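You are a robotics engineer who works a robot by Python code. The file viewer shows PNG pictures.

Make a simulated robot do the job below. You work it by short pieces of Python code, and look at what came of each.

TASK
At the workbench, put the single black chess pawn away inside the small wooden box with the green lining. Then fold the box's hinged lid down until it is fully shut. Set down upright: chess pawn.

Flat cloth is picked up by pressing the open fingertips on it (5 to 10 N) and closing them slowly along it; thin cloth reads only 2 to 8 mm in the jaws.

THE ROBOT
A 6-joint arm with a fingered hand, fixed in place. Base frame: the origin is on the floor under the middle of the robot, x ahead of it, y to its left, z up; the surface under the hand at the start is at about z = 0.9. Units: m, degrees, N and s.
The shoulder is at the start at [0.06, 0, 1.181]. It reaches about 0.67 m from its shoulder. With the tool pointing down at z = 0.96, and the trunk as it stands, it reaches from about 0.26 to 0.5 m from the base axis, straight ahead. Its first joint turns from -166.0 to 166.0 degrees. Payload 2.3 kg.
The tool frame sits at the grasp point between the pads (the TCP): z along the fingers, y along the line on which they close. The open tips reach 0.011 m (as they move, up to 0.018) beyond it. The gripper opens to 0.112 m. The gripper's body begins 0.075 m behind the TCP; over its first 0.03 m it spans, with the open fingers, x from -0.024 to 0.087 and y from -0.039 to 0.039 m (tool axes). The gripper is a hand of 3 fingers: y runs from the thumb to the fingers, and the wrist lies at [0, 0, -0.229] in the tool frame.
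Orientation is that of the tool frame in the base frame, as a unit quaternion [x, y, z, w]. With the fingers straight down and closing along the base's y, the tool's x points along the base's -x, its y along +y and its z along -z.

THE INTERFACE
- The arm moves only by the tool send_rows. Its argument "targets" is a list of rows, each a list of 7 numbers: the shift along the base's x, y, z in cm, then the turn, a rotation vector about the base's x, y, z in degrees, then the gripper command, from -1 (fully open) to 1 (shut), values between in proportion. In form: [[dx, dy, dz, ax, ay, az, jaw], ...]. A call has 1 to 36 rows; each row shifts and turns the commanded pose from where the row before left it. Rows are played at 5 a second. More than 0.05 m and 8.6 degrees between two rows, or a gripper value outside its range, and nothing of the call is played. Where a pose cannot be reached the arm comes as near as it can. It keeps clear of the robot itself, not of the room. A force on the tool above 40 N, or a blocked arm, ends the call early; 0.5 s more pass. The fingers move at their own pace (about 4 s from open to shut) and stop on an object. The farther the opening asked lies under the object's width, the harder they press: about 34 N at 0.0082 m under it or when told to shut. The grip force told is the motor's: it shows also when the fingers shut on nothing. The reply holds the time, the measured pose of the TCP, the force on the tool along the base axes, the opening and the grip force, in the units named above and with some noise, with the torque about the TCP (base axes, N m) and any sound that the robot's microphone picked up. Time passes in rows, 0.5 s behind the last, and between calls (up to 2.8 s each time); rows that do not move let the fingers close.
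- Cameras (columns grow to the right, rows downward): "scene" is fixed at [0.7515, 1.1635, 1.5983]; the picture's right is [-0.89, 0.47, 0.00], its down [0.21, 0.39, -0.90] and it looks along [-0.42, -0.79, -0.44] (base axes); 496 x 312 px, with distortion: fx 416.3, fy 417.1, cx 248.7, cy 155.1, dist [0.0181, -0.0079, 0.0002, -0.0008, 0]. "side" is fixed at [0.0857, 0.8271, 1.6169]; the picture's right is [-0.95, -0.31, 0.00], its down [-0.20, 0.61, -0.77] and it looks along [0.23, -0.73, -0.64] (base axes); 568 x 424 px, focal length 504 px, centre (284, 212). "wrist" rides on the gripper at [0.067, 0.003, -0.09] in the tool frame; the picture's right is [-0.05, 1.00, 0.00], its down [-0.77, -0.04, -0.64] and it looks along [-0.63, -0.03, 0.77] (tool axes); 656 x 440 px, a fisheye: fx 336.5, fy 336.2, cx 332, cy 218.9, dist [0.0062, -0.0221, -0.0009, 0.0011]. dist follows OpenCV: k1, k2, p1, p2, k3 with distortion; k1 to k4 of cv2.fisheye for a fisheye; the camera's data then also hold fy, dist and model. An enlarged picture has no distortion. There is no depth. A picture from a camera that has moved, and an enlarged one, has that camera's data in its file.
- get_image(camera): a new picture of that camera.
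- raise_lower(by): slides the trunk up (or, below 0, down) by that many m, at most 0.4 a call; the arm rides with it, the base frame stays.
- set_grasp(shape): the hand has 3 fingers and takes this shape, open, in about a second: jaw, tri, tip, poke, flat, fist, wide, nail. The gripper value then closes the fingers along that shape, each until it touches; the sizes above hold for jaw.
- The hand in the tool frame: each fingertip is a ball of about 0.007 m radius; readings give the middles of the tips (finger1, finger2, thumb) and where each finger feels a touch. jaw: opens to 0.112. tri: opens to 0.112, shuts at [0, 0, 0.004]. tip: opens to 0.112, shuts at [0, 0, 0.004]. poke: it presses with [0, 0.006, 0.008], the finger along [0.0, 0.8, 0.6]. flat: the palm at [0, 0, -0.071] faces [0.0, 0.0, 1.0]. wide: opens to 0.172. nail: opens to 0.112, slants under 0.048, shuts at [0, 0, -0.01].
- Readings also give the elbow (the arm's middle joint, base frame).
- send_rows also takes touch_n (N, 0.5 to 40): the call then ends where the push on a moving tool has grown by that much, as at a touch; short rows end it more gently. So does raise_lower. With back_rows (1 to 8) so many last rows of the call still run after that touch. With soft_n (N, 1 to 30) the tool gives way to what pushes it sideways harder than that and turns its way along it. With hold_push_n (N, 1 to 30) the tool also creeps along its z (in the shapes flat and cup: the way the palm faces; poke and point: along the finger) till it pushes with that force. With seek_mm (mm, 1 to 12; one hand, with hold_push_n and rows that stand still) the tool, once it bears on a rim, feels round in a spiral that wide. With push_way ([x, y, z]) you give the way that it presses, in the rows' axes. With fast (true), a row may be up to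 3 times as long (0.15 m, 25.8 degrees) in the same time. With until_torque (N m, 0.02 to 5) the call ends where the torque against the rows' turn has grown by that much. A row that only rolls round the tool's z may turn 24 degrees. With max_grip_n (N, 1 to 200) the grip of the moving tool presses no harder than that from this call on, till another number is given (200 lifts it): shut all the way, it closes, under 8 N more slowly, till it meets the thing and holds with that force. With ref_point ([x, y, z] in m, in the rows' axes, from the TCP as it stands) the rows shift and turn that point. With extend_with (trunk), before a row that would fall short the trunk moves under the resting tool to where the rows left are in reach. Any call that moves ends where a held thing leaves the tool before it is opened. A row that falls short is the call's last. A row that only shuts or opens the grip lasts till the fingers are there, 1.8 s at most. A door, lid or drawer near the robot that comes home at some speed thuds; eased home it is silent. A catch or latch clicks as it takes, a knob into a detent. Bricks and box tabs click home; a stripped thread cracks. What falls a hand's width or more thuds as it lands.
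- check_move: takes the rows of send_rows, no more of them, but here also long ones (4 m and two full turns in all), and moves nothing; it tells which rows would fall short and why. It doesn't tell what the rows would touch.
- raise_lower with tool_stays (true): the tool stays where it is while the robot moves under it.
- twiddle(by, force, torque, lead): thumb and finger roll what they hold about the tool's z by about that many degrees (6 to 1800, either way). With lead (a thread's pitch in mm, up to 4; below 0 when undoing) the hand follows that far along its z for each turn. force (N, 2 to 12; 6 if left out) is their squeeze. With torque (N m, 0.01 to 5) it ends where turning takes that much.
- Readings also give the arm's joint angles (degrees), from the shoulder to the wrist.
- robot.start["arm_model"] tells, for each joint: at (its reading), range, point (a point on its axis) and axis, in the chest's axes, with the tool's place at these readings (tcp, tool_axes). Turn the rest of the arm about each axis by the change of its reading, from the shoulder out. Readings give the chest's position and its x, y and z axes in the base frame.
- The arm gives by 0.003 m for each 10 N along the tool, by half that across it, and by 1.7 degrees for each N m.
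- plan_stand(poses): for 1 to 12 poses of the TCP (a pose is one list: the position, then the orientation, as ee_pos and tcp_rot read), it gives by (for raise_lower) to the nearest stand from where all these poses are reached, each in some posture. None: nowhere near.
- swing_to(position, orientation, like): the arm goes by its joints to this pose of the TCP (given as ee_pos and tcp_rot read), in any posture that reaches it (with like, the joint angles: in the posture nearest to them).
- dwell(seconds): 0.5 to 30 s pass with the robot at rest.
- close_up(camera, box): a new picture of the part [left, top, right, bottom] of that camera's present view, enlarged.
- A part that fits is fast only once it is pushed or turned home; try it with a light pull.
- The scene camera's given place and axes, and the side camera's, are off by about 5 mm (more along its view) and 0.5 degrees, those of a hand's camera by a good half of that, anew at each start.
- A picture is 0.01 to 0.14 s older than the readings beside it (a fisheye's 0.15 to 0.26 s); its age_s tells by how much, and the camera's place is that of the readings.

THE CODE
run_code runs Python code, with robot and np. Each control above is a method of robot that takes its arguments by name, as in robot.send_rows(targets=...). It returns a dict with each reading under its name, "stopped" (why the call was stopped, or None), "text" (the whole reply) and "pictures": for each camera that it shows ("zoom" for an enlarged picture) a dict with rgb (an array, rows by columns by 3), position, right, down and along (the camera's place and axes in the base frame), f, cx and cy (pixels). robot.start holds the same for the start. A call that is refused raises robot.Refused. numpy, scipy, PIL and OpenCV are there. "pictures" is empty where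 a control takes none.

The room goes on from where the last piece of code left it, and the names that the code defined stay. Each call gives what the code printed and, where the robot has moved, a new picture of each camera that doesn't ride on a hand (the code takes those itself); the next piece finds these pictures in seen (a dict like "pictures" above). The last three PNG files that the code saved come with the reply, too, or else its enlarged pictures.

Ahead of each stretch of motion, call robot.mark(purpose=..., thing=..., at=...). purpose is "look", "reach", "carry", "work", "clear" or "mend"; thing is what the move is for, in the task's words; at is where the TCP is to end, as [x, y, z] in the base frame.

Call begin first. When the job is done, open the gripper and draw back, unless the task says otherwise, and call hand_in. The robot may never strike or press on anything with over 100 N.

Request:
begin()

```text
The code runs in /workdir/runs/start0.
time: 0.0
ee_pos: [0.2877, 0.1051, 1.2301]
tcp_rot: [0.001, 1.0, 0.001, 0.0]
ft_force: [0.0, -0.4, 0.1]
wrist_torque: [0.01, 0.01, 0.01]
opening: 0.1121
gripper_force: 0.0
shape: jaw
fingertips: [[0.0092, 0.062, 0.0055], [-0.0104, 0.0619, 0.0053], [0.0001, -0.063, 0.0036]]
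joint angles: [-24.0, 3.3, 0.0, 80.9, -39.5, 117.8, -105.5]
elbow: [0.0987, 0.0189, 1.4064]
trunk travel left (down, up): [-0.536, 0.054]
chest position: [-0.0019, 0.002, 1.1807]
chest axes: [[1.0, 0.0, 0.0007], [0.0, 1.0, -0.0014], [-0.0007, 0.0014, 1.0]]
at 0 s; pictures: scene, side
```

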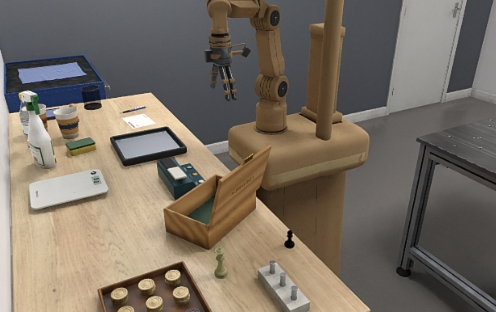

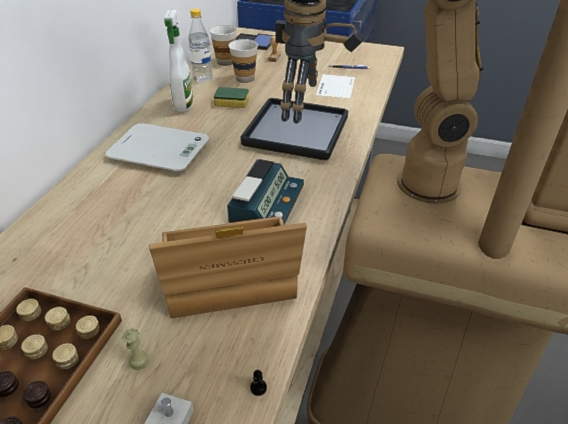

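```python
print(robot.start.keys())
print(robot.start['arm_model'])
for k,v in robot.start['pictures'].items():
    print(k,{a:b for a,b in v.items() if a!='rgb'})
from PIL import Image
r=robot.close_up(camera='scene',box=[150,130,310,290]); z1=r['pictures']['zoom']; Image.fromarray(z1['rgb']).save('a.png'); print({a:b for a,b in z1.items() if a!='rgb'}, z1['rgb'].shape)
r=robot.close_up(camera='side',box=[130,190,330,410]); z2=r['pictures']['zoom']; Image.fromarray(z2['rgb']).save('b.png'); print({a:b for a,b in z2.items() if a!='rgb'}, z2['rgb'].shape)
r=robot.get_image(camera='wrist'); w0=r['pictures']['wrist']; Image.fromarray(w0['rgb']).save('c.png'); print({a:b for a,b in w0.items() if a!='rgb'})
```

```text
dict_keys(['stopped', 'text', 'time', 'ee_pos', 'tcp_rot', 'ft_force', 'wrist_torque', 'opening', 'gripper_force', 'shape', 'fingertips', 'joint angles', 'elbow', 'trunk travel left (down, up)', 'chest position', 'chest axes', 'pictures', 'arm_model'])
{'at': [-24.04, 3.28, 0.0, 80.92, -39.53, 117.8, -105.52], 'range': [[-164.0, 164.0], [-84.0, 118.0], [0.0, 0.0], [2.0, 147.0], [-164.0, 164.0], [-164.0, 164.0], [-172.0, 172.0]], 'point': [[0.0607, -0.0015, -0.1412], [0.0608, -0.0017, 0.0001], [0.0645, -0.0002, 0.0686], [0.1003, 0.0155, 0.2268], [0.159, 0.0416, 0.2634], [0.2895, 0.0998, 0.2779], [0.2895, 0.1001, 0.2079]], 'axis': [[-0.0007, 0.0014, -1.0], [-0.4073, 0.9133, 0.0016], [0.0, 0.0, 0.0], [-0.4073, 0.9133, 0.0016], [0.9087, 0.4051, 0.101], [0.233, 0.836, -0.4968], [-0.0002, 0.0041, -1.0]], 'slides': [False, False, False, False, False, False, False], 'tcp': [0.2895, 0.1007, 0.0492], 'tool_axes': [[-1.0, 0.0016, 0.0002], [0.0016, 1.0, 0.0041], [-0.0002, 0.0041, -1.0]]}
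scene {'position': array([0.7515, 1.1635, 1.5983]), 'right': array([-0.8852,  0.4653,  0.    ]), 'down': array([ 0.2054,  0.3908, -0.8973]), 'along': array([-0.4175, -0.7943, -0.4414]), 'f': 416.3, 'cx': 248.7, 'cy': 155.1, 'fy': 417.1, 'dist': array([ 0.0181, -0.0079,  0.0002, -0.0008,  0.    ]), 'model': 'radial', 'age_s': 0.091}
wrist {'position': array([0.2198, 0.108 , 1.3202]), 'right': array([0.0489, 0.9988, 0.0017]), 'down': array([ 0.7702, -0.0388,  0.6366]), 'along': array([ 0.6359, -0.0299, -0.7711]), 'f': 336.5, 'cx': 332.0, 'cy': 218.9, 'fy': 336.2, 'dist': array([ 0.0062, -0.0221, -0.0009,  0.0011]), 'model': 'fisheye', 'age_s': 0.248}
side {'position': array([0.0857, 0.8271, 1.6169]), 'right': array([-0.9522, -0.3053,  0.    ]), 'down': array([-0.1953,  0.6091, -0.7687]), 'along': array([ 0.2347, -0.7319, -0.6397]), 'f': 504.5, 'cx': 284.0, 'cy': 212.0, 'age_s': 0.045}
{'position': array([0.7515, 1.1635, 1.5983]), 'right': array([-0.8852,  0.4653,  0.    ]), 'down': array([ 0.2054,  0.3908, -0.8973]), 'along': array([-0.4175, -0.7943, -0.4414]), 'f': 813.6, 'cx': 284.4, 'cy': 48.9, 'age_s': 0.091} (312, 496, 3)
{'position': array([0.0857, 0.8271, 1.6169]), 'right': array([-0.9522, -0.3053,  0.    ]), 'down': array([-0.1953,  0.6091, -0.7687]), 'along': array([ 0.2347, -0.7319, -0.6397]), 'f': 972.4, 'cx': 388.1, 'cy': 42.4, 'age_s': 0.045} (424, 568, 3)
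{'position': array([0.2198, 0.108 , 1.3202]), 'right': array([0.0489, 0.9988, 0.0017]), 'down': array([ 0.7702, -0.0388,  0.6366]), 'along': array([ 0.6359, -0.0299, -0.7711]), 'f': 336.5, 'cx': 332.0, 'cy': 218.9, 'fy': 336.2, 'dist': array([ 0.0062, -0.0221, -0.0009,  0.0011]), 'model': 'fisheye', 'age_s': 0.248}
at 0 s; pictures: a.png, b.png, c.png
```

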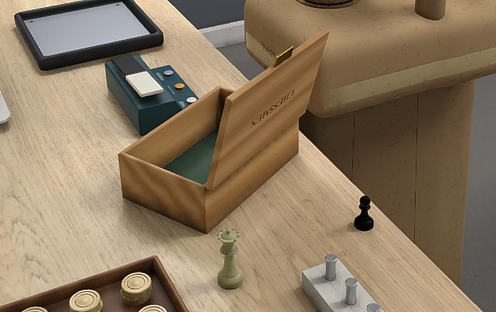

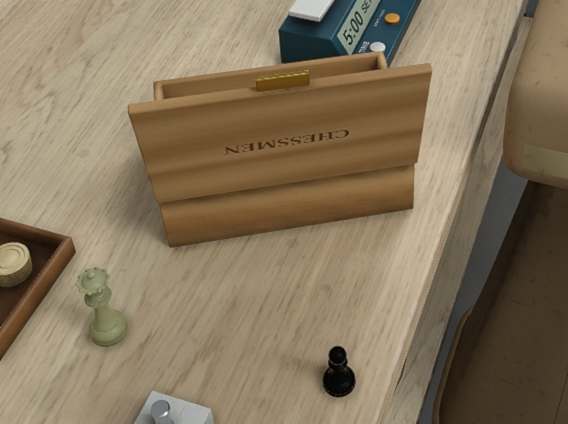

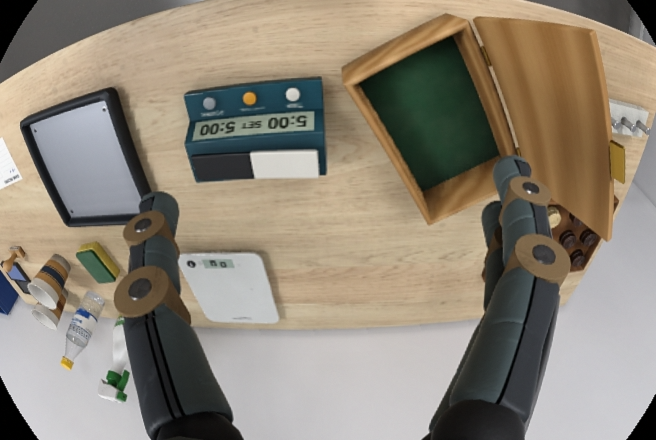

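```python
import cv2
def ray(p,u,v):
    m=p.get('model')
    if m=='fisheye':
        K=np.array([[p['f'],0,p['cx']],[0,p['fy'],p['cy']],[0,0,1.]])
        x,y=cv2.fisheye.undistortPoints(np.array([[[u,v]]],float),K,np.array(p['dist'],float))[0,0]
    elif m=='radial':
        K=np.array([[p['f'],0,p['cx']],[0,p['fy'],p['cy']],[0,0,1.]])
        x,y=cv2.undistortPoints(np.array([[[u,v]]],float),K,np.array(p['dist'],float))[0,0]
    else:
        x=(u-p['cx'])/p['f']; y=(v-p['cy'])/p.get('fy',p['f'])
    d=x*np.array(p['right'])+y*np.array(p['down'])+np.array(p['along'])
    return np.array(p['position']),d/np.linalg.norm(d)
def proj(p,X):
    d=np.array(X,float)-p['position']
    c=np.array([d@p['right'],d@p['down'],d@p['along']])
    m=p.get('model')
    if m=='fisheye':
        r=np.hypot(c[0],c[1]); th=np.arctan2(r,c[2]); k=p['dist']
        td=th*(1+k[0]*th**2+k[1]*th**4+k[2]*th**6+k[3]*th**8)
        return np.array([p['cx']+p['f']*td*c[0]/r,p['cy']+p['fy']*td*c[1]/r])
    if m=='radial':
        K=np.array([[p['f'],0,p['cx']],[0,p['fy'],p['cy']],[0,0,1.]])
        return cv2.projectPoints(c[None],np.zeros(3),np.zeros(3),K,np.array(p['dist'],float))[0][0,0]
    return np.array([p['cx']+p['f']*c[0]/c[2],p['cy']+p.get('fy',p['f'])*c[1]/c[2]])
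def tri(*obs):
    A=np.zeros((3,3));b=np.zeros(3);rs=[]
    for p,u,v in obs:
        o,d=ray(p,u,v);M=np.eye(3)-np.outer(d,d);A+=M;b+=M@o;rs.append((o,M))
    X=np.linalg.solve(A,b)
    return X.round(4),[round(float(np.linalg.norm(M@(X-o))),4) for o,M in rs]
def onz(p,u,v,z):
    o,d=ray(p,u,v);return (o+d*(z-o[2])/d[2]).round(4)
def zoom(cam,box,name):
    z=robot.close_up(camera=cam,box=box)['pictures']['zoom']
    im=Image.fromarray(z['rgb']); im=im.resize((im.width*2,im.height*2),Image.LANCZOS); im.save(name)
    z=dict(z); z['rgb']=np.array(im); z['f']*=2; z['cx']=z['cx']*2+.5; z['cy']=z['cy']*2+.5
    if 'fy' in z: z['fy']*=2
    return z
pa=zoom('scene',[250,214,332,266],'a.png')
pb=zoom('side',[212,346,306,416],'b.png')
```

```text
at 0 s; pictures: a.png, b.png
```

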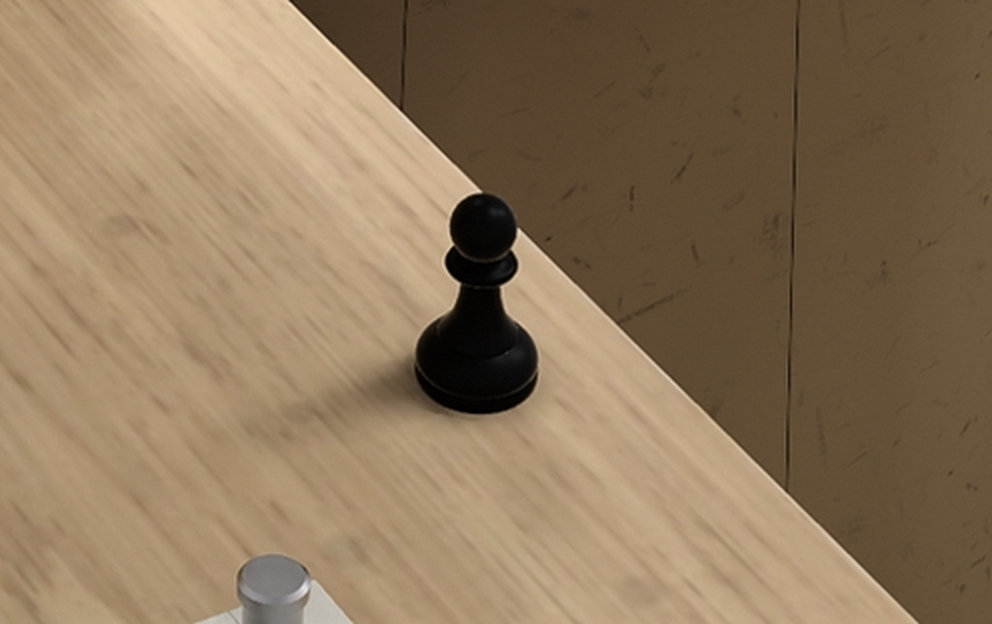

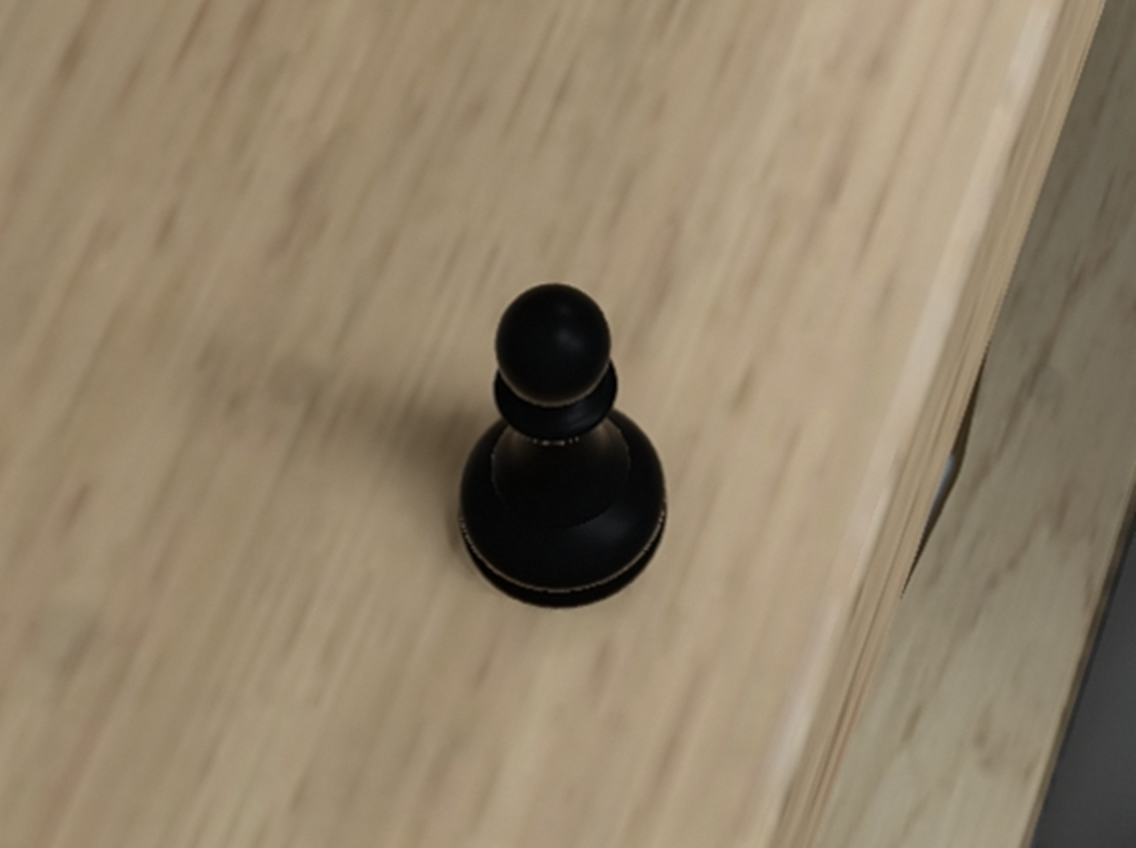

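```python
ba=zoom('scene',[150,140,290,255],'a.png')
bb=zoom('side',[140,200,320,330],'b.png')
bc=zoom('wrist',[325,0,656,260],'c.png')
print({a:b for a,b in bc.items() if a!='rgb'})
```

```text
{'position': array([0.2198, 0.108 , 1.3202]), 'right': array([0.0489, 0.9988, 0.0017]), 'down': array([ 0.7702, -0.0388,  0.6366]), 'along': array([ 0.6359, -0.0299, -0.7711]), 'f': 562.0, 'cx': 106.9, 'cy': 1205.5, 'age_s': 0.248}
at 0 s; pictures: a.png, b.png, c.png
```

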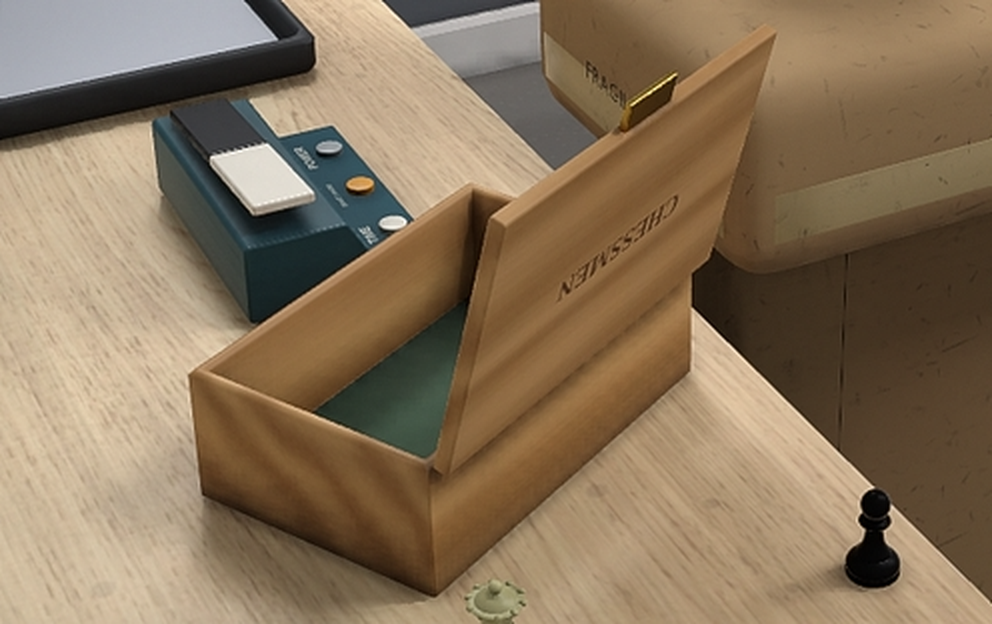

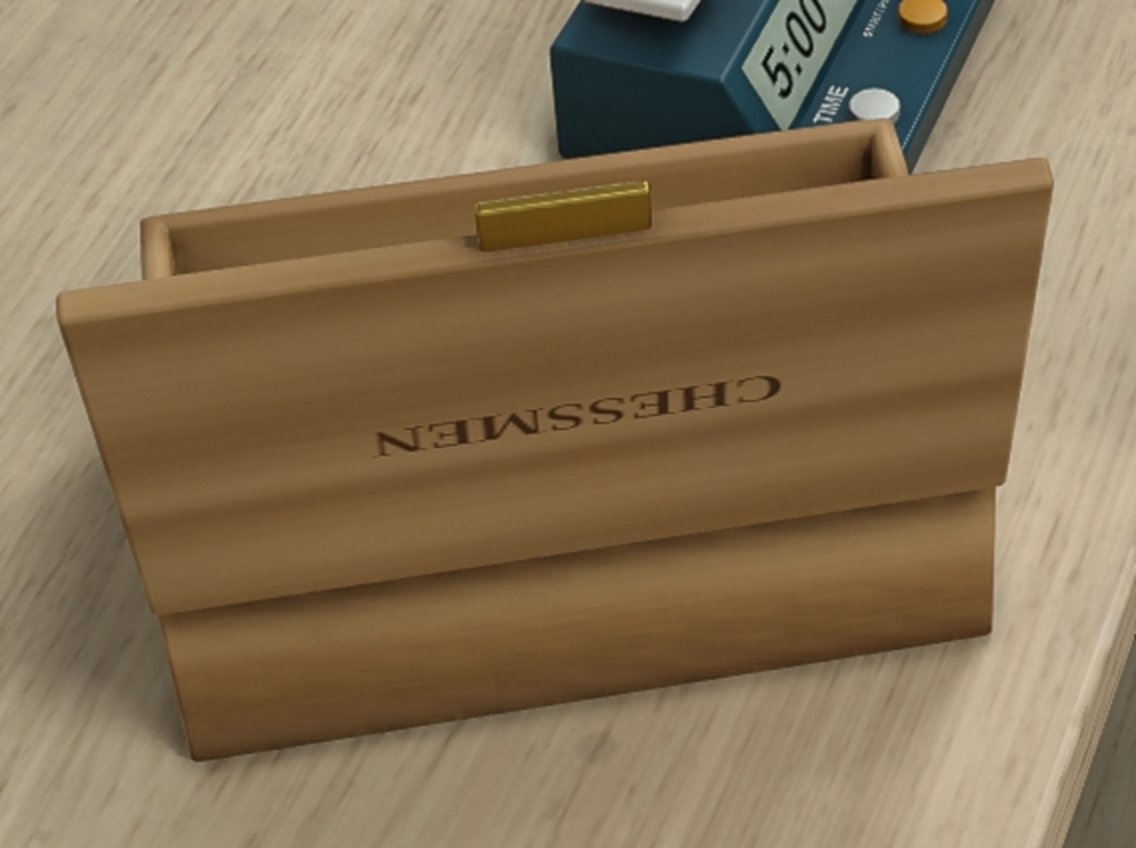

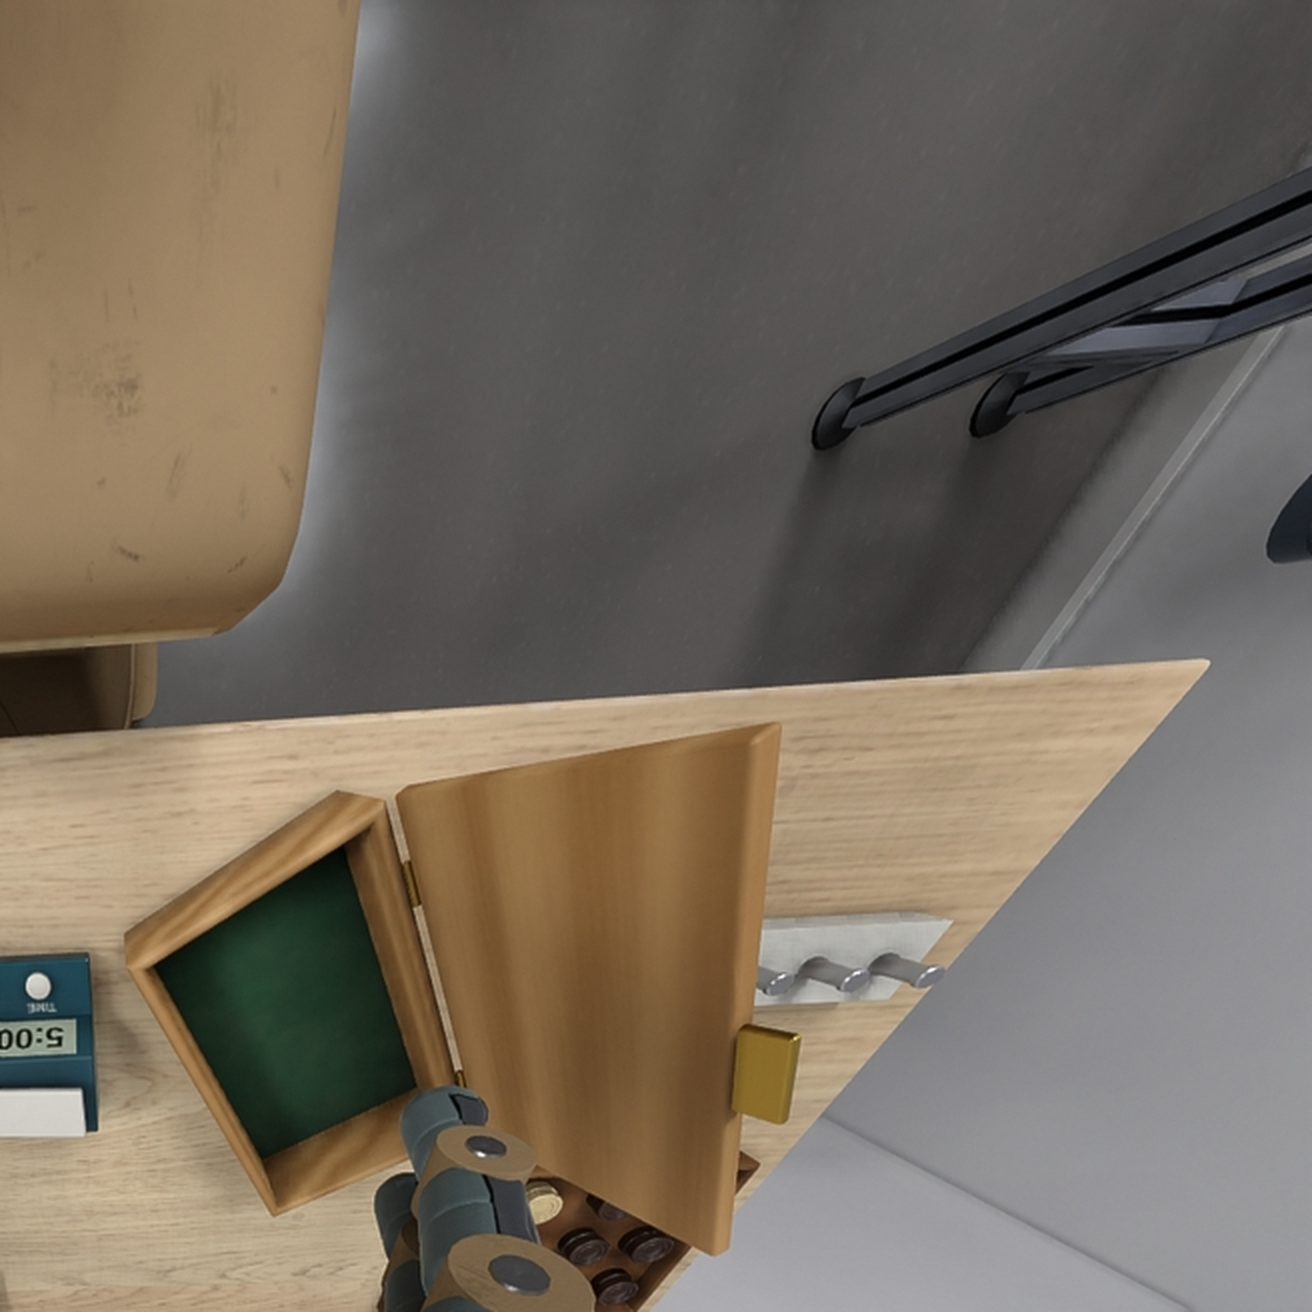

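```python
obs={
'FFt':[(ba,190,374),(bb,142,219),(bc,275,1216)],
'FNt':[(ba,471,184),(bb,892,119),(bc,128,966)],
'BFb':[(ba,437,596),(bb,194,761)],
'BNb':[(ba,690,368),(bb,991,632),(bc,338,791)],
'LFo':[(ba,505,223),(bb,60,325),(bc,728,1252)],
'LFi':[(ba,491,217),(bb,58,293),(bc,712,1254)],
'LNo':[(ba,777,32),(bb,1053,187),(bc,781,724)],
'LNi':[(ba,767,26),(bb,1047,158),(bc,757,735)],
'LbFo':[(ba,447,475),(bb,155,614)],
'LbNo':[(ba,709,264),(bb,1005,483)],
'tabF':[(ba,630,104),(bb,477,206),(bc,786,1123)],
'tabN':[(ba,675,74),(bb,649,184),(bc,797,1033)],
'head':[(pa,483.5,227.5),(pb,553,343)],
'base':[(pa,476,379),(pb,563,515)],
}
for k,o in obs.items():
    print(k,tri(*o), tri(*o[:2]) if len(o)>2 else '')
H=tri(*obs['head'])[0]
for p,w in ((pa,(68,73,123,42)),(pb,(115,123,208,0))):
    dd=(H-p['position'])@p['along']; print([round(x*dd/p['f'],4) for x in w])
```

```text
FFt (array([0.5178, 0.2281, 0.9797]), [0.0023, 0.0021, 0.0004]) (array([0.5178, 0.2273, 0.979 ]), [0.0022, 0.0022])
FNt (array([0.3193, 0.1164, 0.9807]), [0.0025, 0.0015, 0.0013]) (array([0.3187, 0.1172, 0.981 ]), [0.0019, 0.0019])
BFb (array([0.4445, 0.3566, 0.9073]), [0.0027, 0.0027]) 
BNb (array([0.2476, 0.2445, 0.9088]), [0.0027, 0.0016, 0.0015]) (array([0.2471, 0.2461, 0.9101]), [0.002, 0.002])
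LFo (array([0.4218, 0.3992, 1.1248]), [0.0021, 0.0009, 0.0027]) (array([0.4205, 0.3998, 1.1245]), [0.0007, 0.0007])
LFi (array([0.4248, 0.3924, 1.1255]), [0.0019, 0.0013, 0.0008]) (array([0.4244, 0.3931, 1.1258]), [0.0016, 0.0016])
LNo (array([0.2234, 0.2881, 1.1243]), [0.002, 0.0008, 0.0017]) (array([0.2228, 0.2898, 1.1256]), [0.0011, 0.0011])
LNi (array([0.226 , 0.2817, 1.1262]), [0.0026, 0.0018, 0.0013]) (array([0.2258, 0.2842, 1.128 ]), [0.0019, 0.0019])
LbFo (array([0.4395, 0.3653, 0.9807]), [0.0023, 0.0023]) 
LbNo (array([0.2416, 0.2546, 0.9807]), [0.0034, 0.0034]) 
tabF (array([0.339 , 0.3533, 1.1416]), [0.0024, 0.0014, 0.0014]) (array([0.3383, 0.3541, 1.142 ]), [0.0018, 0.0018])
tabN (array([0.3051, 0.3338, 1.1404]), [0.002, 0.0017, 0.0006]) (array([0.3049, 0.3346, 1.1411]), [0.0018, 0.0018])
head (array([0.2517, 0.4369, 0.9466]), [0.0027, 0.0027]) 
base (array([0.2518, 0.4367, 0.9064]), [0.0031, 0.0031]) 
[np.float64(0.0146), np.float64(0.0156), np.float64(0.0264), np.float64(0.009)]
[np.float64(0.0142), np.float64(0.0152), np.float64(0.0257), np.float64(0.0)]
at 0 s; pictures: none, as the robot has not moved
```

```python
ha=zoom('scene',[170,0,310,110],'a.png')
hb=zoom('side',[230,0,410,135],'b.png')
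from scipy.spatial.transform import Rotation as Rot, Slerp
S=robot.start
R0=Rot.from_quat(S['tcp_rot']);P0=np.array(S['ee_pos'])
for t in S['fingertips']:
    X=P0+R0.apply(t); print(X.round(4),proj(ha,X).round(1),proj(hb,X).round(1),proj(w0,X).round(1))
print(S['text'])
```

```text
[0.2786 0.1671 1.2247] [453.2 568.6] [414.6 770. ] [504.  169.5]
[0.2982 0.167  1.2249] [416.6 574.2] [338.9 756.8] [492.  212.4]
[0.2875 0.0421 1.2264] [335.  500.1] [515.1 541.9] [167.  205.6]
time: 0.0
ee_pos: [0.2877, 0.1051, 1.2301]
tcp_rot: [0.001, 1.0, 0.001, 0.0]
ft_force: [0.0, -0.4, 0.1]
wrist_torque: [0.01, 0.01, 0.01]
opening: 0.1121
gripper_force: 0.0
shape: jaw
fingertips: [[0.0092, 0.062, 0.0055], [-0.0104, 0.0619, 0.0053], [0.0001, -0.063, 0.0036]]
joint angles: [-24.0, 3.3, 0.0, 80.9, -39.5, 117.8, -105.5]
elbow: [0.0987, 0.0189, 1.4064]
trunk travel left (down, up): [-0.536, 0.054]
chest position: [-0.0019, 0.002, 1.1807]
chest axes: [[1.0, 0.0, 0.0007], [0.0, 1.0, -0.0014], [-0.0007, 0.0014, 1.0]]
at 0 s; pictures: a.png, b.png
```

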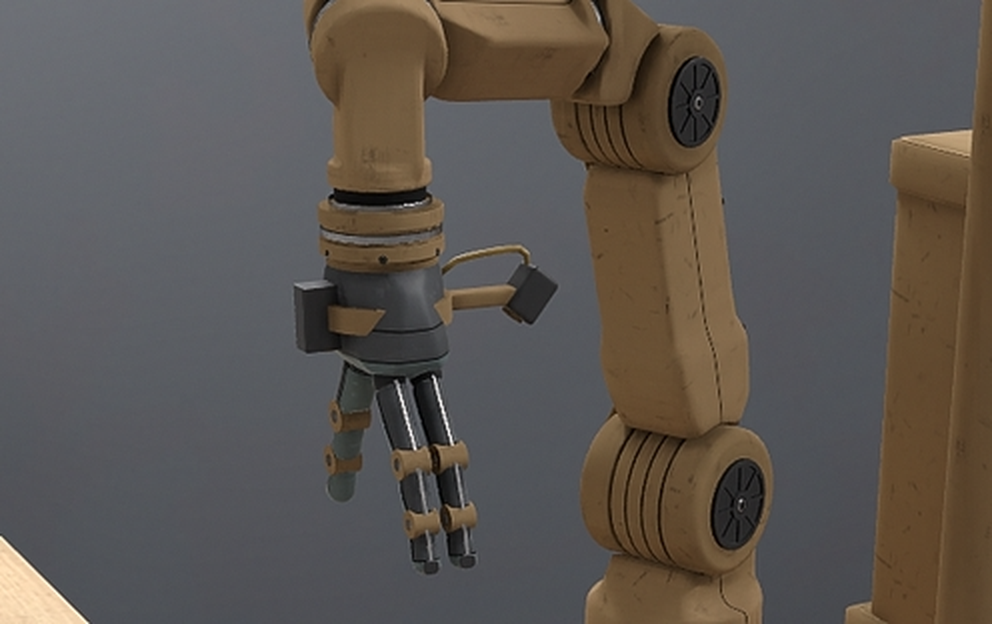

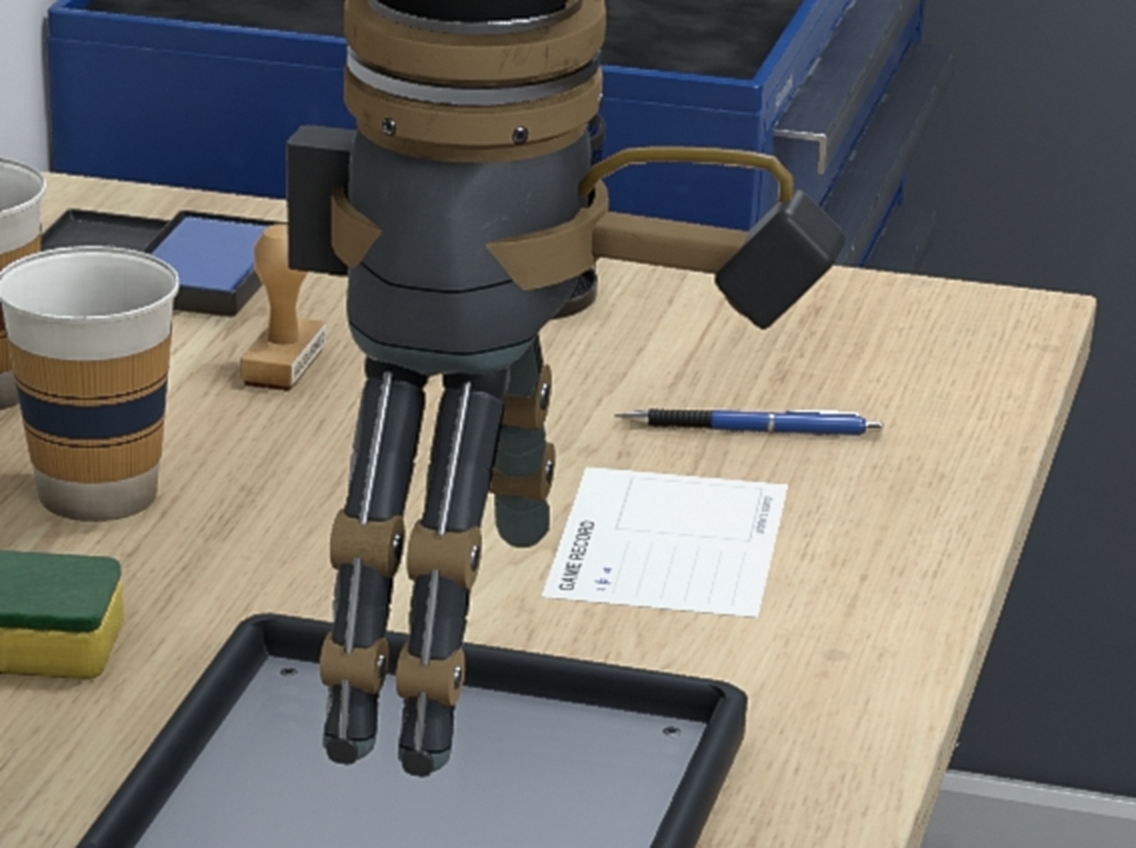

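```python
from scipy.optimize import least_squares
for p in (ba,pa,ha): p['cam']='scene'
for p in (bb,pb,hb): p['cam']='side'
for p in (bc,w0): p['cam']='wrist'
CI={'scene':0,'side':1,'wrist':2}
def corr(p,c):
    q=dict(p); x=c[6*CI[p['cam']]:6*CI[p['cam']]+6]
    M=np.array([p['right'],p['down'],p['along']]).T
    q['position']=p['position']+M@x[:3]
    M2=M@Rot.from_rotvec(x[3:]).as_matrix()
    q['right'],q['down'],q['along']=M2.T
    return q
tips0=[P0+R0.apply(t) for t in S['fingertips']]
known=[(tips0[0],[(ha,463,557),(hb,426,747)]),(tips0[1],[(ha,426,562),(hb,349,736)]),(tips0[2],[(ha,340,489),(hb,522,519)])]
def BA(obs,known):
    names=list(obs)
    x0=np.concatenate([np.zeros(18)]+[tri(*obs[k])[0] for k in names])
    sig=np.array([.004,.004,.008]+[np.radians(.4)]*3); sig=np.concatenate([sig,sig,sig*.55])
    def res(x):
        c=x[:18]; r=[c/sig]
        for i,k in enumerate(names):
            X=x[18+3*i:21+3*i]
            for p,u,v in obs[k]:
                o,d=ray(corr(p,c),u,v); r.append(np.cross(X-o,d)/0.0008)
        for X,ob in known:
            for p,u,v in ob:
                o,d=ray(corr(p,c),u,v); r.append(np.cross(X-o,d)/0.0013)
        return np.concatenate(r)
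    s=least_squares(res,x0,x_scale=0.005)
    return s.x[:18],{k:s.x[18+3*i:21+3*i] for i,k in enumerate(names)},s
C,PT,s=BA(obs,known)
print(C.reshape(3,6).round(4),s.cost)
ax=np.array([np.cos(np.radians(29.4)),np.sin(np.radians(29.4)),0]); bk=np.array([-ax[1],ax[0],0])
for k,v in PT.items(): print(k,v.round(4),round(v@ax,4),round(v@bk,4))
RD=Rot.from_quat([0,1,0,0])
def ori(yaw,lean,phi=0):
    # lean: fingers point outward along the yaw direction; phi: wrist toward the thumb side
    return Rot.from_euler('z',yaw,degrees=True)*Rot.from_euler('x',phi,degrees=True)*Rot.from_euler('y',-lean,degrees=True)*RD
for yaw,lean in ((50,0),(50,10),(50,12),(50,14),(45,15),(29.4,18)):
    R=ori(yaw,lean); P=np.array([PT['head'][0],PT['head'][1],0.947])
    Pm=P+[0,0,.24]
    r=robot.check_move(targets=[list((Pm-P0)*100)+list((R*R0.inv()).as_rotvec(degrees=True))+[0],[0,0,-24,0,0,0,0]])
    print(yaw,lean,(P+R.apply([0,0,-.229])).round(3),r['text'])
```

```text
[[-0.0017  0.001   0.0034 -0.0036 -0.0023  0.0017]
 [-0.0016  0.001  -0.0016 -0.0057 -0.0013  0.0022]
 [ 0.0006 -0.0012  0.0039  0.0003 -0.     -0.0011]] 12.18141823809749
FFt [0.5216 0.2293 0.974 ] 0.567 -0.0563
FNt [0.3226 0.1164 0.9735] 0.3382 -0.0569
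BFb [0.4487 0.3588 0.9025] 0.567 0.0923
BNb [0.2505 0.2453 0.9019] 0.3387 0.0907
LFo [0.4252 0.4008 1.1202] 0.5672 0.1405
LFi [0.4282 0.394  1.1208] 0.5665 0.133
LNo [0.2261 0.2888 1.1187] 0.3388 0.1406
LNi [0.2287 0.2824 1.1206] 0.3379 0.1338
LbFo [0.4437 0.3672 0.9761] 0.5668 0.1021
LbNo [0.245  0.2539 0.9731] 0.3381 0.1009
tabF [0.3421 0.3545 1.1366] 0.4721 0.1409
tabN [0.3081 0.3348 1.1353] 0.4328 0.1405
head [0.2554 0.438  0.9405] 0.4376 0.2562
base [0.2556 0.438  0.9003] 0.4377 0.2561
50 0 [0.255 0.438 1.176] would fall short: row 1, 2 (row 1: the arm is stretched; short by 0.133 m and 19.0 degrees; no clear posture reaches the last pose from here; it does with the tool turned by [30.0, 3.0, 0.0] degrees about the base axes; with extend_with the robot looks for a place from which the rows are in reach)
fingertips at the last pose, as now bent (base frame): [[0.202, 0.468, 0.942], [0.215, 0.483, 0.942], [0.305, 0.395, 0.943]]
50 10 [0.23  0.408 1.173] would fall short: row 1, 2 (row 1: the arm is stretched; short by 0.089 m and 13.0 degrees; another posture of the arm reaches the last pose; with extend_with the robot looks for a place from which the rows are in reach)
fingertips at the last pose, as now bent (base frame): [[0.203, 0.469, 0.941], [0.216, 0.484, 0.944], [0.305, 0.396, 0.943]]
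50 12 [0.225 0.402 1.171] would fall short: row 1, 2 (row 1: the arm is stretched; short by 0.076 m and 11.0 degrees; another posture of the arm reaches the last pose; with extend_with the robot looks for a place from which the rows are in reach)
fingertips at the last pose, as now bent (base frame): [[0.203, 0.469, 0.94], [0.216, 0.484, 0.944], [0.305, 0.396, 0.943]]
50 14 [0.22  0.396 1.169] would fall short: row 1, 2 (row 1: the arm is stretched; short by 0.065 m and 10.0 degrees; another posture of the arm reaches the last pose; with extend_with the robot looks for a place from which the rows are in reach)
fingertips at the last pose, as now bent (base frame): [[0.203, 0.469, 0.94], [0.216, 0.484, 0.945], [0.305, 0.396, 0.943]]
45 15 [0.214 0.396 1.168] would fall short: row 1, 2 (row 1: the arm is stretched; short by 0.06 m and 9.0 degrees; another posture of the arm reaches the last pose; with extend_with the robot looks for a place from which the rows are in reach)
fingertips at the last pose, as now bent (base frame): [[0.206, 0.474, 0.94], [0.22, 0.487, 0.945], [0.302, 0.392, 0.943]]
29.4 18 [0.194 0.403 1.165] would fall short: row 1, 2 (row 1: the arm is stretched; short by 0.057 m and 6.0 degrees; another posture of the arm reaches the last pose; with extend_with the robot looks for a place from which the rows are in reach)
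fingertips at the last pose, as now bent (base frame): [[0.219, 0.486, 0.939], [0.235, 0.495, 0.946], [0.288, 0.382, 0.943]]
at 0 s; pictures: scene, side
```

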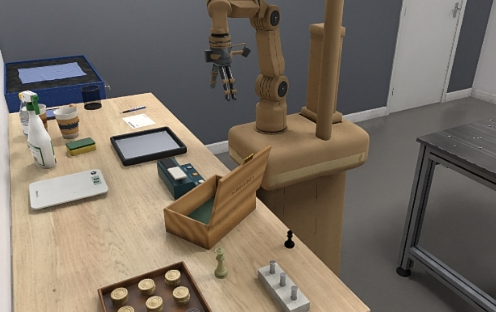

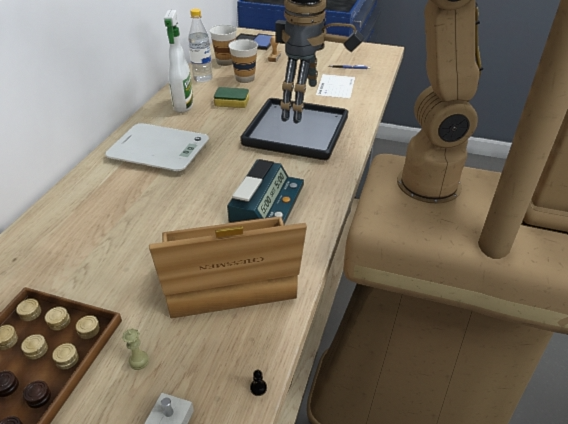

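```python
from scipy.interpolate import CubicSpline, PchipInterpolator
AM=S['arm_model']; CH=np.array(S['chest position'])
def fk(q):
    Rm=np.eye(3); t=np.zeros(3); pts=[]
    for i in range(7):
        a=np.array(AM['axis'][i]); p=np.array(AM['point'][i]); pts.append(Rm@p+t+CH)
        if np.linalg.norm(a)<.5: continue
        Ri=Rot.from_rotvec(a*np.radians(q[i]-AM['at'][i])).as_matrix()
        t=t+Rm@(p-Ri@p); Rm=Rm@Ri
    return Rm@np.array(AM['tcp'])+t+CH, Rot.from_matrix(Rm@np.array(AM['tool_axes']).T), pts
def ik(P,R,q0):
    idx=[0,1,3,4,5,6]
    def f(x):
        q=np.zeros(7); q[idx]=x; p,r,_=fk(q)
        return np.concatenate([(p-P)*1000,(r*R.inv()).as_rotvec()*200])
    s=least_squares(f,np.array(q0,float)[idx]); q=np.zeros(7); q[idx]=s.x
    return q,np.linalg.norm(s.fun)
EZ=np.array([0,0,1.])
A0,A1,B0,B1,ZT,ZR=0.3383,0.567,-0.0566,0.0915,0.901,0.974
HB,HZ=0.0925,0.9755
def dbox(X,c,axes,h):
    d=np.abs((X-c)@np.array(axes).T)-h
    return np.linalg.norm(np.maximum(d,0),axis=-1)+np.minimum(d.max(-1),0)
def dlid(X,th):
    u=-bk*np.cos(np.radians(th))+EZ*np.sin(np.radians(th)); n=bk*np.sin(np.radians(th))+EZ*np.cos(np.radians(th))
    h=ax*(A0+A1)/2+bk*HB+EZ*HZ
    return np.minimum(dbox(X,h+u*.076+n*.004,[ax,u,n],np.array([(A1-A0)/2,.075,.004])),dbox(X,h+u*.159+n*.004,[ax,u,n],np.array([.02,.008,.002])))
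def dwalls(X):
    am,bm,zm=(A0+A1)/2,(B0+B1)/2,(ZT+ZR)/2; ha_,hb_,hz=(A1-A0)/2,(B1-B0)/2,(ZR-ZT)/2
    L=[dbox(X,ax*a+bk*b+EZ*zm,[ax,bk,EZ],np.array(h)) for a,b,h in((A0+.004,bm,(.004,hb_,hz)),(A1-.004,bm,(.004,hb_,hz)),(am,B0+.004,(ha_,.004,hz)),(am,B1-.004,(ha_,.004,hz)))]
    return np.min(L,0)
def handsph(P,R,g,pawn=False):
    L=[]
    for z in np.linspace(-.07,.004,8):
        w=np.interp(z,[-.07,-.035,.004],[.028,max(g/2+.005,.03),g/2+.007]); r=np.interp(z,[-.07,.004],[.011,.007])
        L+=[(.01,w,z,r),(-.01,w,z,r),(0,-w,z,r)]
    L+=[(0,0,z,.04) for z in np.linspace(-.105,-.229,7)]+[(.072,0,-.095,.024),(.05,0,-.095,.015),(-.035,0,-.1,.025),(0,0,-.229,.052)]
    L=np.array(L); X=P+R.apply(L[:,:3]); rr=L[:,3]
    if pawn: X=np.vstack([X,P-[0,0,.035]]); rr=np.append(rr,.016)
    return X,rr
def armsph(q):
    _,_,p=fk(q)
    X=np.vstack([np.linspace(p[1],p[3],6),np.linspace(p[4],p[5],6)]); return X,np.full(12,.045)
def jaw(g): return float(np.clip(1-2*g/.112,-1,1))
def path(vias,n,ease=(1,1)):
    # vias: rows of x,y,z,yaw,lean,phi ; n rows, eased at the ends
    V=np.array(vias,float); d=np.linalg.norm(np.diff(V[:,:3],axis=0),axis=1); t=np.r_[0,np.cumsum(d)]
    cs=CubicSpline(t,V[:,:3],bc_type='natural'); co=PchipInterpolator(t,V[:,3:])
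    k=np.arange(n)+.5; w=np.ones(n)
    if ease[0]: w=np.minimum(w,k/2.5)
    if ease[1]: w=np.minimum(w,(n-k)/3.5)
    s=np.cumsum(w)/w.sum()*t[-1]
    return [(cs(x),ori(*co(x))) for x in s]
def torows(P,R,poses,gs):
    rows=[]
    if np.isscalar(gs): gs=[gs]*len(poses)
    for (p,r),g in zip(poses,gs):
        rows.append([float(x) for x in list((p-P)*100)+list((r*R.inv()).as_rotvec(degrees=True))]+[jaw(g)]); P,R=p,r
    return rows
def audit(poses,q,gs,th=105,pawn=False):
    if np.isscalar(gs): gs=[gs]*len(poses)
    if np.isscalar(th): th=[th]*len(poses)
    for (p,r),g,t in zip(poses,gs,th):
        q,e=ik(p,r,q); X,rr=handsph(p,r,g,pawn); Y,ry=armsph(q)
        W=p+r.apply([0,0,-.229])
        print(p.round(3),'reach %.3f'%np.linalg.norm(W-CH-AM['point'][1]),'err %.1f'%e,q.round(0),'lid %.3f arm %.3f wall %.3f'%((dlid(X,t)-rr).min(),(dlid(Y,t)-ry).min(),(dwalls(X)-rr).min()))
    return q
YW,LN=50,14
vias=[list(P0)+[0,0,0],[.252,.22,1.222,20,6,0],[.230,.33,1.185,38,12,0],[.233,.402,1.10,48,14,0],[.249,.430,0.995,YW,LN,0]]
ps=path(vias,17)
gs=[max(.04,.112-.0056*i) for i in range(17)]
q=audit(ps,S['joint angles'],gs)
audit([(np.array([.2554,.438,.942]),ori(YW,LN))],q,.04)
rows=torows(P0,R0,ps,.04)
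print(np.round([[np.linalg.norm(r[:3]),np.linalg.norm(r[3:6])] for r in rows],1).T)
print(robot.check_move(targets=rows+[[.64,.8,-5.3,0,0,0,0]])['text'])
```

```text
[0.286 0.111 1.23 ] reach 0.375 err 0.0 [ -26.    4.    0.   81.  -40.  118. -104.] lid 0.149 arm 0.289 wall 0.245
[0.28  0.13  1.229] reach 0.374 err 0.0 [ -31.    4.    0.   81.  -39.  116. -102.] lid 0.136 arm 0.289 wall 0.244
[0.27  0.161 1.228] reach 0.375 err 0.0 [-39.   4.   0.  80. -39. 114. -99.] lid 0.116 arm 0.289 wall 0.243
[0.26  0.192 1.225] reach 0.378 err 0.0 [-46.   6.   0.  79. -38. 111. -96.] lid 0.100 arm 0.289 wall 0.240
[0.251 0.223 1.221] reach 0.383 err 0.0 [-52.   9.   0.  77. -38. 108. -94.] lid 0.089 arm 0.287 wall 0.237
[0.243 0.255 1.215] reach 0.388 err 0.0 [-57.  12.   0.  74. -37. 105. -92.] lid 0.084 arm 0.278 wall 0.231
[0.236 0.286 1.206] reach 0.393 err 0.0 [-62.  16.   0.  71. -36. 101. -91.] lid 0.084 arm 0.267 wall 0.222
[0.232 0.316 1.193] reach 0.398 err 0.0 [-65.  21.   0.  69. -35.  97. -90.] lid 0.062 arm 0.253 wall 0.210
[0.229 0.343 1.176] reach 0.402 err 0.0 [-67.  26.   0.  66. -34.  93. -90.] lid 0.045 arm 0.237 wall 0.198
[0.229 0.367 1.153] reach 0.406 err 0.0 [-68.  31.   0.  64. -31.  88. -90.] lid 0.036 arm 0.217 wall 0.185
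[0.23  0.387 1.127] reach 0.408 err 0.0 [-69.  36.   0.  62. -29.  82. -90.] lid 0.045 arm 0.195 wall 0.172
[0.233 0.403 1.098] reach 0.411 err 0.0 [-69.  41.   0.  60. -27.  77. -89.] lid 0.058 arm 0.170 wall 0.159
[0.237 0.414 1.067] reach 0.413 err 0.0 [-69.  47.   0.  59. -26.  73. -88.] lid 0.055 arm 0.145 wall 0.147
[0.242 0.422 1.036] reach 0.415 err 0.0 [-69.  52.   0.  58. -24.  68. -87.] lid 0.054 arm 0.120 wall 0.138
[0.246 0.427 1.013] reach 0.416 err 0.0 [-69.  56.   0.  56. -23.  65. -86.] lid 0.061 arm 0.102 wall 0.132
[0.248 0.429 1.   ] reach 0.418 err 0.0 [-68.  58.   0.  55. -23.  63. -86.] lid 0.062 arm 0.092 wall 0.130
[0.249 0.43  0.995] reach 0.419 err 0.0 [-68.  59.   0.  55. -22.  62. -86.] lid 0.062 arm 0.089 wall 0.129
[0.255 0.438 0.942] reach 0.427 err 0.0 [-68.  70.   0.  47. -21.  58. -85.] lid 0.055 arm 0.051 wall 0.115
[[0.7 2.  3.3 3.3 3.3 3.3 3.3 3.3 3.3 3.3 3.3 3.3 3.3 3.3 2.3 1.4 0.5]
 [1.3 3.5 5.7 5.6 5.5 5.7 5.6 5.  4.  3.7 3.  1.7 0.9 0.7 0.3 0.1 0. ]]
every row is in reach
fingertips at the last pose, as now bent (base frame): [[0.203, 0.469, 0.935], [0.216, 0.484, 0.94], [0.305, 0.396, 0.938]]
at 0 s; pictures: scene, side
```

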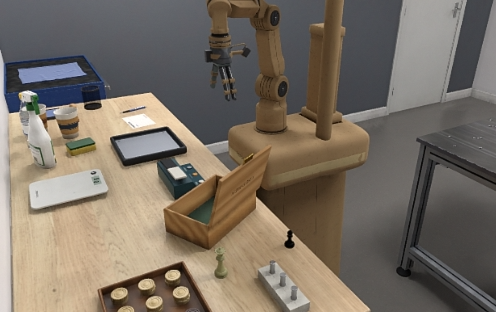

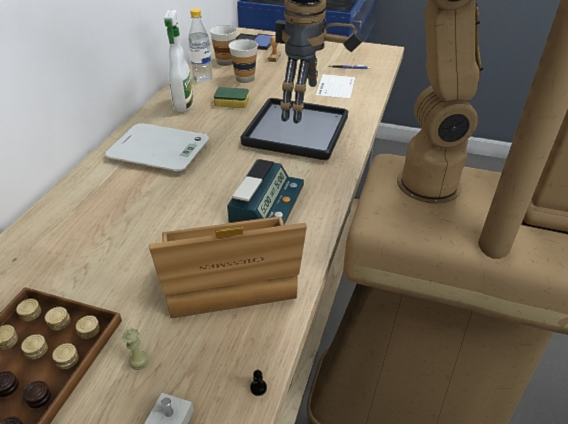

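```python
vias[-1]=[.2505,.432,0.982,YW,LN,0]
ps=path(vias,17)
robot.mark(purpose='reach',thing='black chess pawn',at=[.255,.438,.942])
r=robot.send_rows(targets=torows(P0,R0,ps,.036)); print(r['text'])
CP,CR=ps[-1]
print(CP,CR.as_quat().round(4))
def state(r): return np.array(r['ee_pos']),Rot.from_quat(r['tcp_rot'])
def tipsof(r):
    P,R=state(r); return [P+R.apply(t) for t in r['fingertips']]
def zat(cam,X,w,name):
    p=dict(S['pictures'][cam]) if cam!='wrist' else robot.get_image(camera='wrist')['pictures']['wrist']
    p['cam']=cam; u,v=proj(corr(p,C),X); H,W=p['rgb'].shape[:2]; h=w*H/W
    u=np.clip(u,w/2,W-w/2); v=np.clip(v,h/2,H-h/2)
    z=zoom(cam,[int(u-w/2),int(v-h/2),int(u+w/2),int(v+h/2)],name); z['cam']=cam; return z
r1=r
X=PT['head']+[0,0,.02]
a1=zat('scene',X,110,'a.png'); b1=zat('side',X,130,'b.png'); c1=zat('wrist',X,260,'c.png')
for t in tipsof(r)+[PT['head'],PT['base']]: print(t.round(4),[proj(corr(p,C),t).round(0) for p in (a1,b1,c1)])
```

```text
time: 4.4
ee_pos: [0.2515, 0.4305, 0.9806]
tcp_rot: [-0.418, 0.9, 0.052, 0.112]
ft_force: [0.3, -0.2, -0.4]
wrist_torque: [-0.01, -0.03, -0.02]
opening: 0.0352
gripper_force: 0.1
shape: jaw
fingertips: [[0.0096, 0.0241, 0.0042], [-0.01, 0.0243, 0.0033], [-0.0001, -0.0258, 0.004]]
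joint angles: [-67.9, 59.7, 0.0, 56.6, -21.1, 58.7, -84.7]
elbow: [0.1391, 0.1956, 1.272]
joints allow a turn about the tool's z of: [250.0, -80.0]
trunk travel left (down, up): [-0.536, 0.054]
chest position: [-0.0009, 0.0043, 1.181]
chest axes: [[1.0, 0.0, 0.0007], [0.0, 1.0, -0.0025], [-0.0007, 0.0025, 1.0]]
[0.2505 0.432  0.982 ] [-0.4195  0.8996  0.0515  0.1105]
[0.2277 0.4397 0.9742] [array([586., 254.]), array([721., 433.]), array([979., 650.])]
[0.2397 0.4542 0.9799] [array([580., 276.]), array([622., 468.]), array([959., 879.])]
[0.2719 0.4147 0.9767] [array([409., 244.]), array([523., 234.]), array([279., 795.])]
[0.2554 0.438  0.9405] [array([496., 374.]), array([575., 492.]), array([653., 522.])]
[0.2556 0.438  0.9003] [array([490., 486.]), array([582., 618.]), array([646., 269.])]
at 4 s; pictures: scene, side, a.png, b.png, c.png
```

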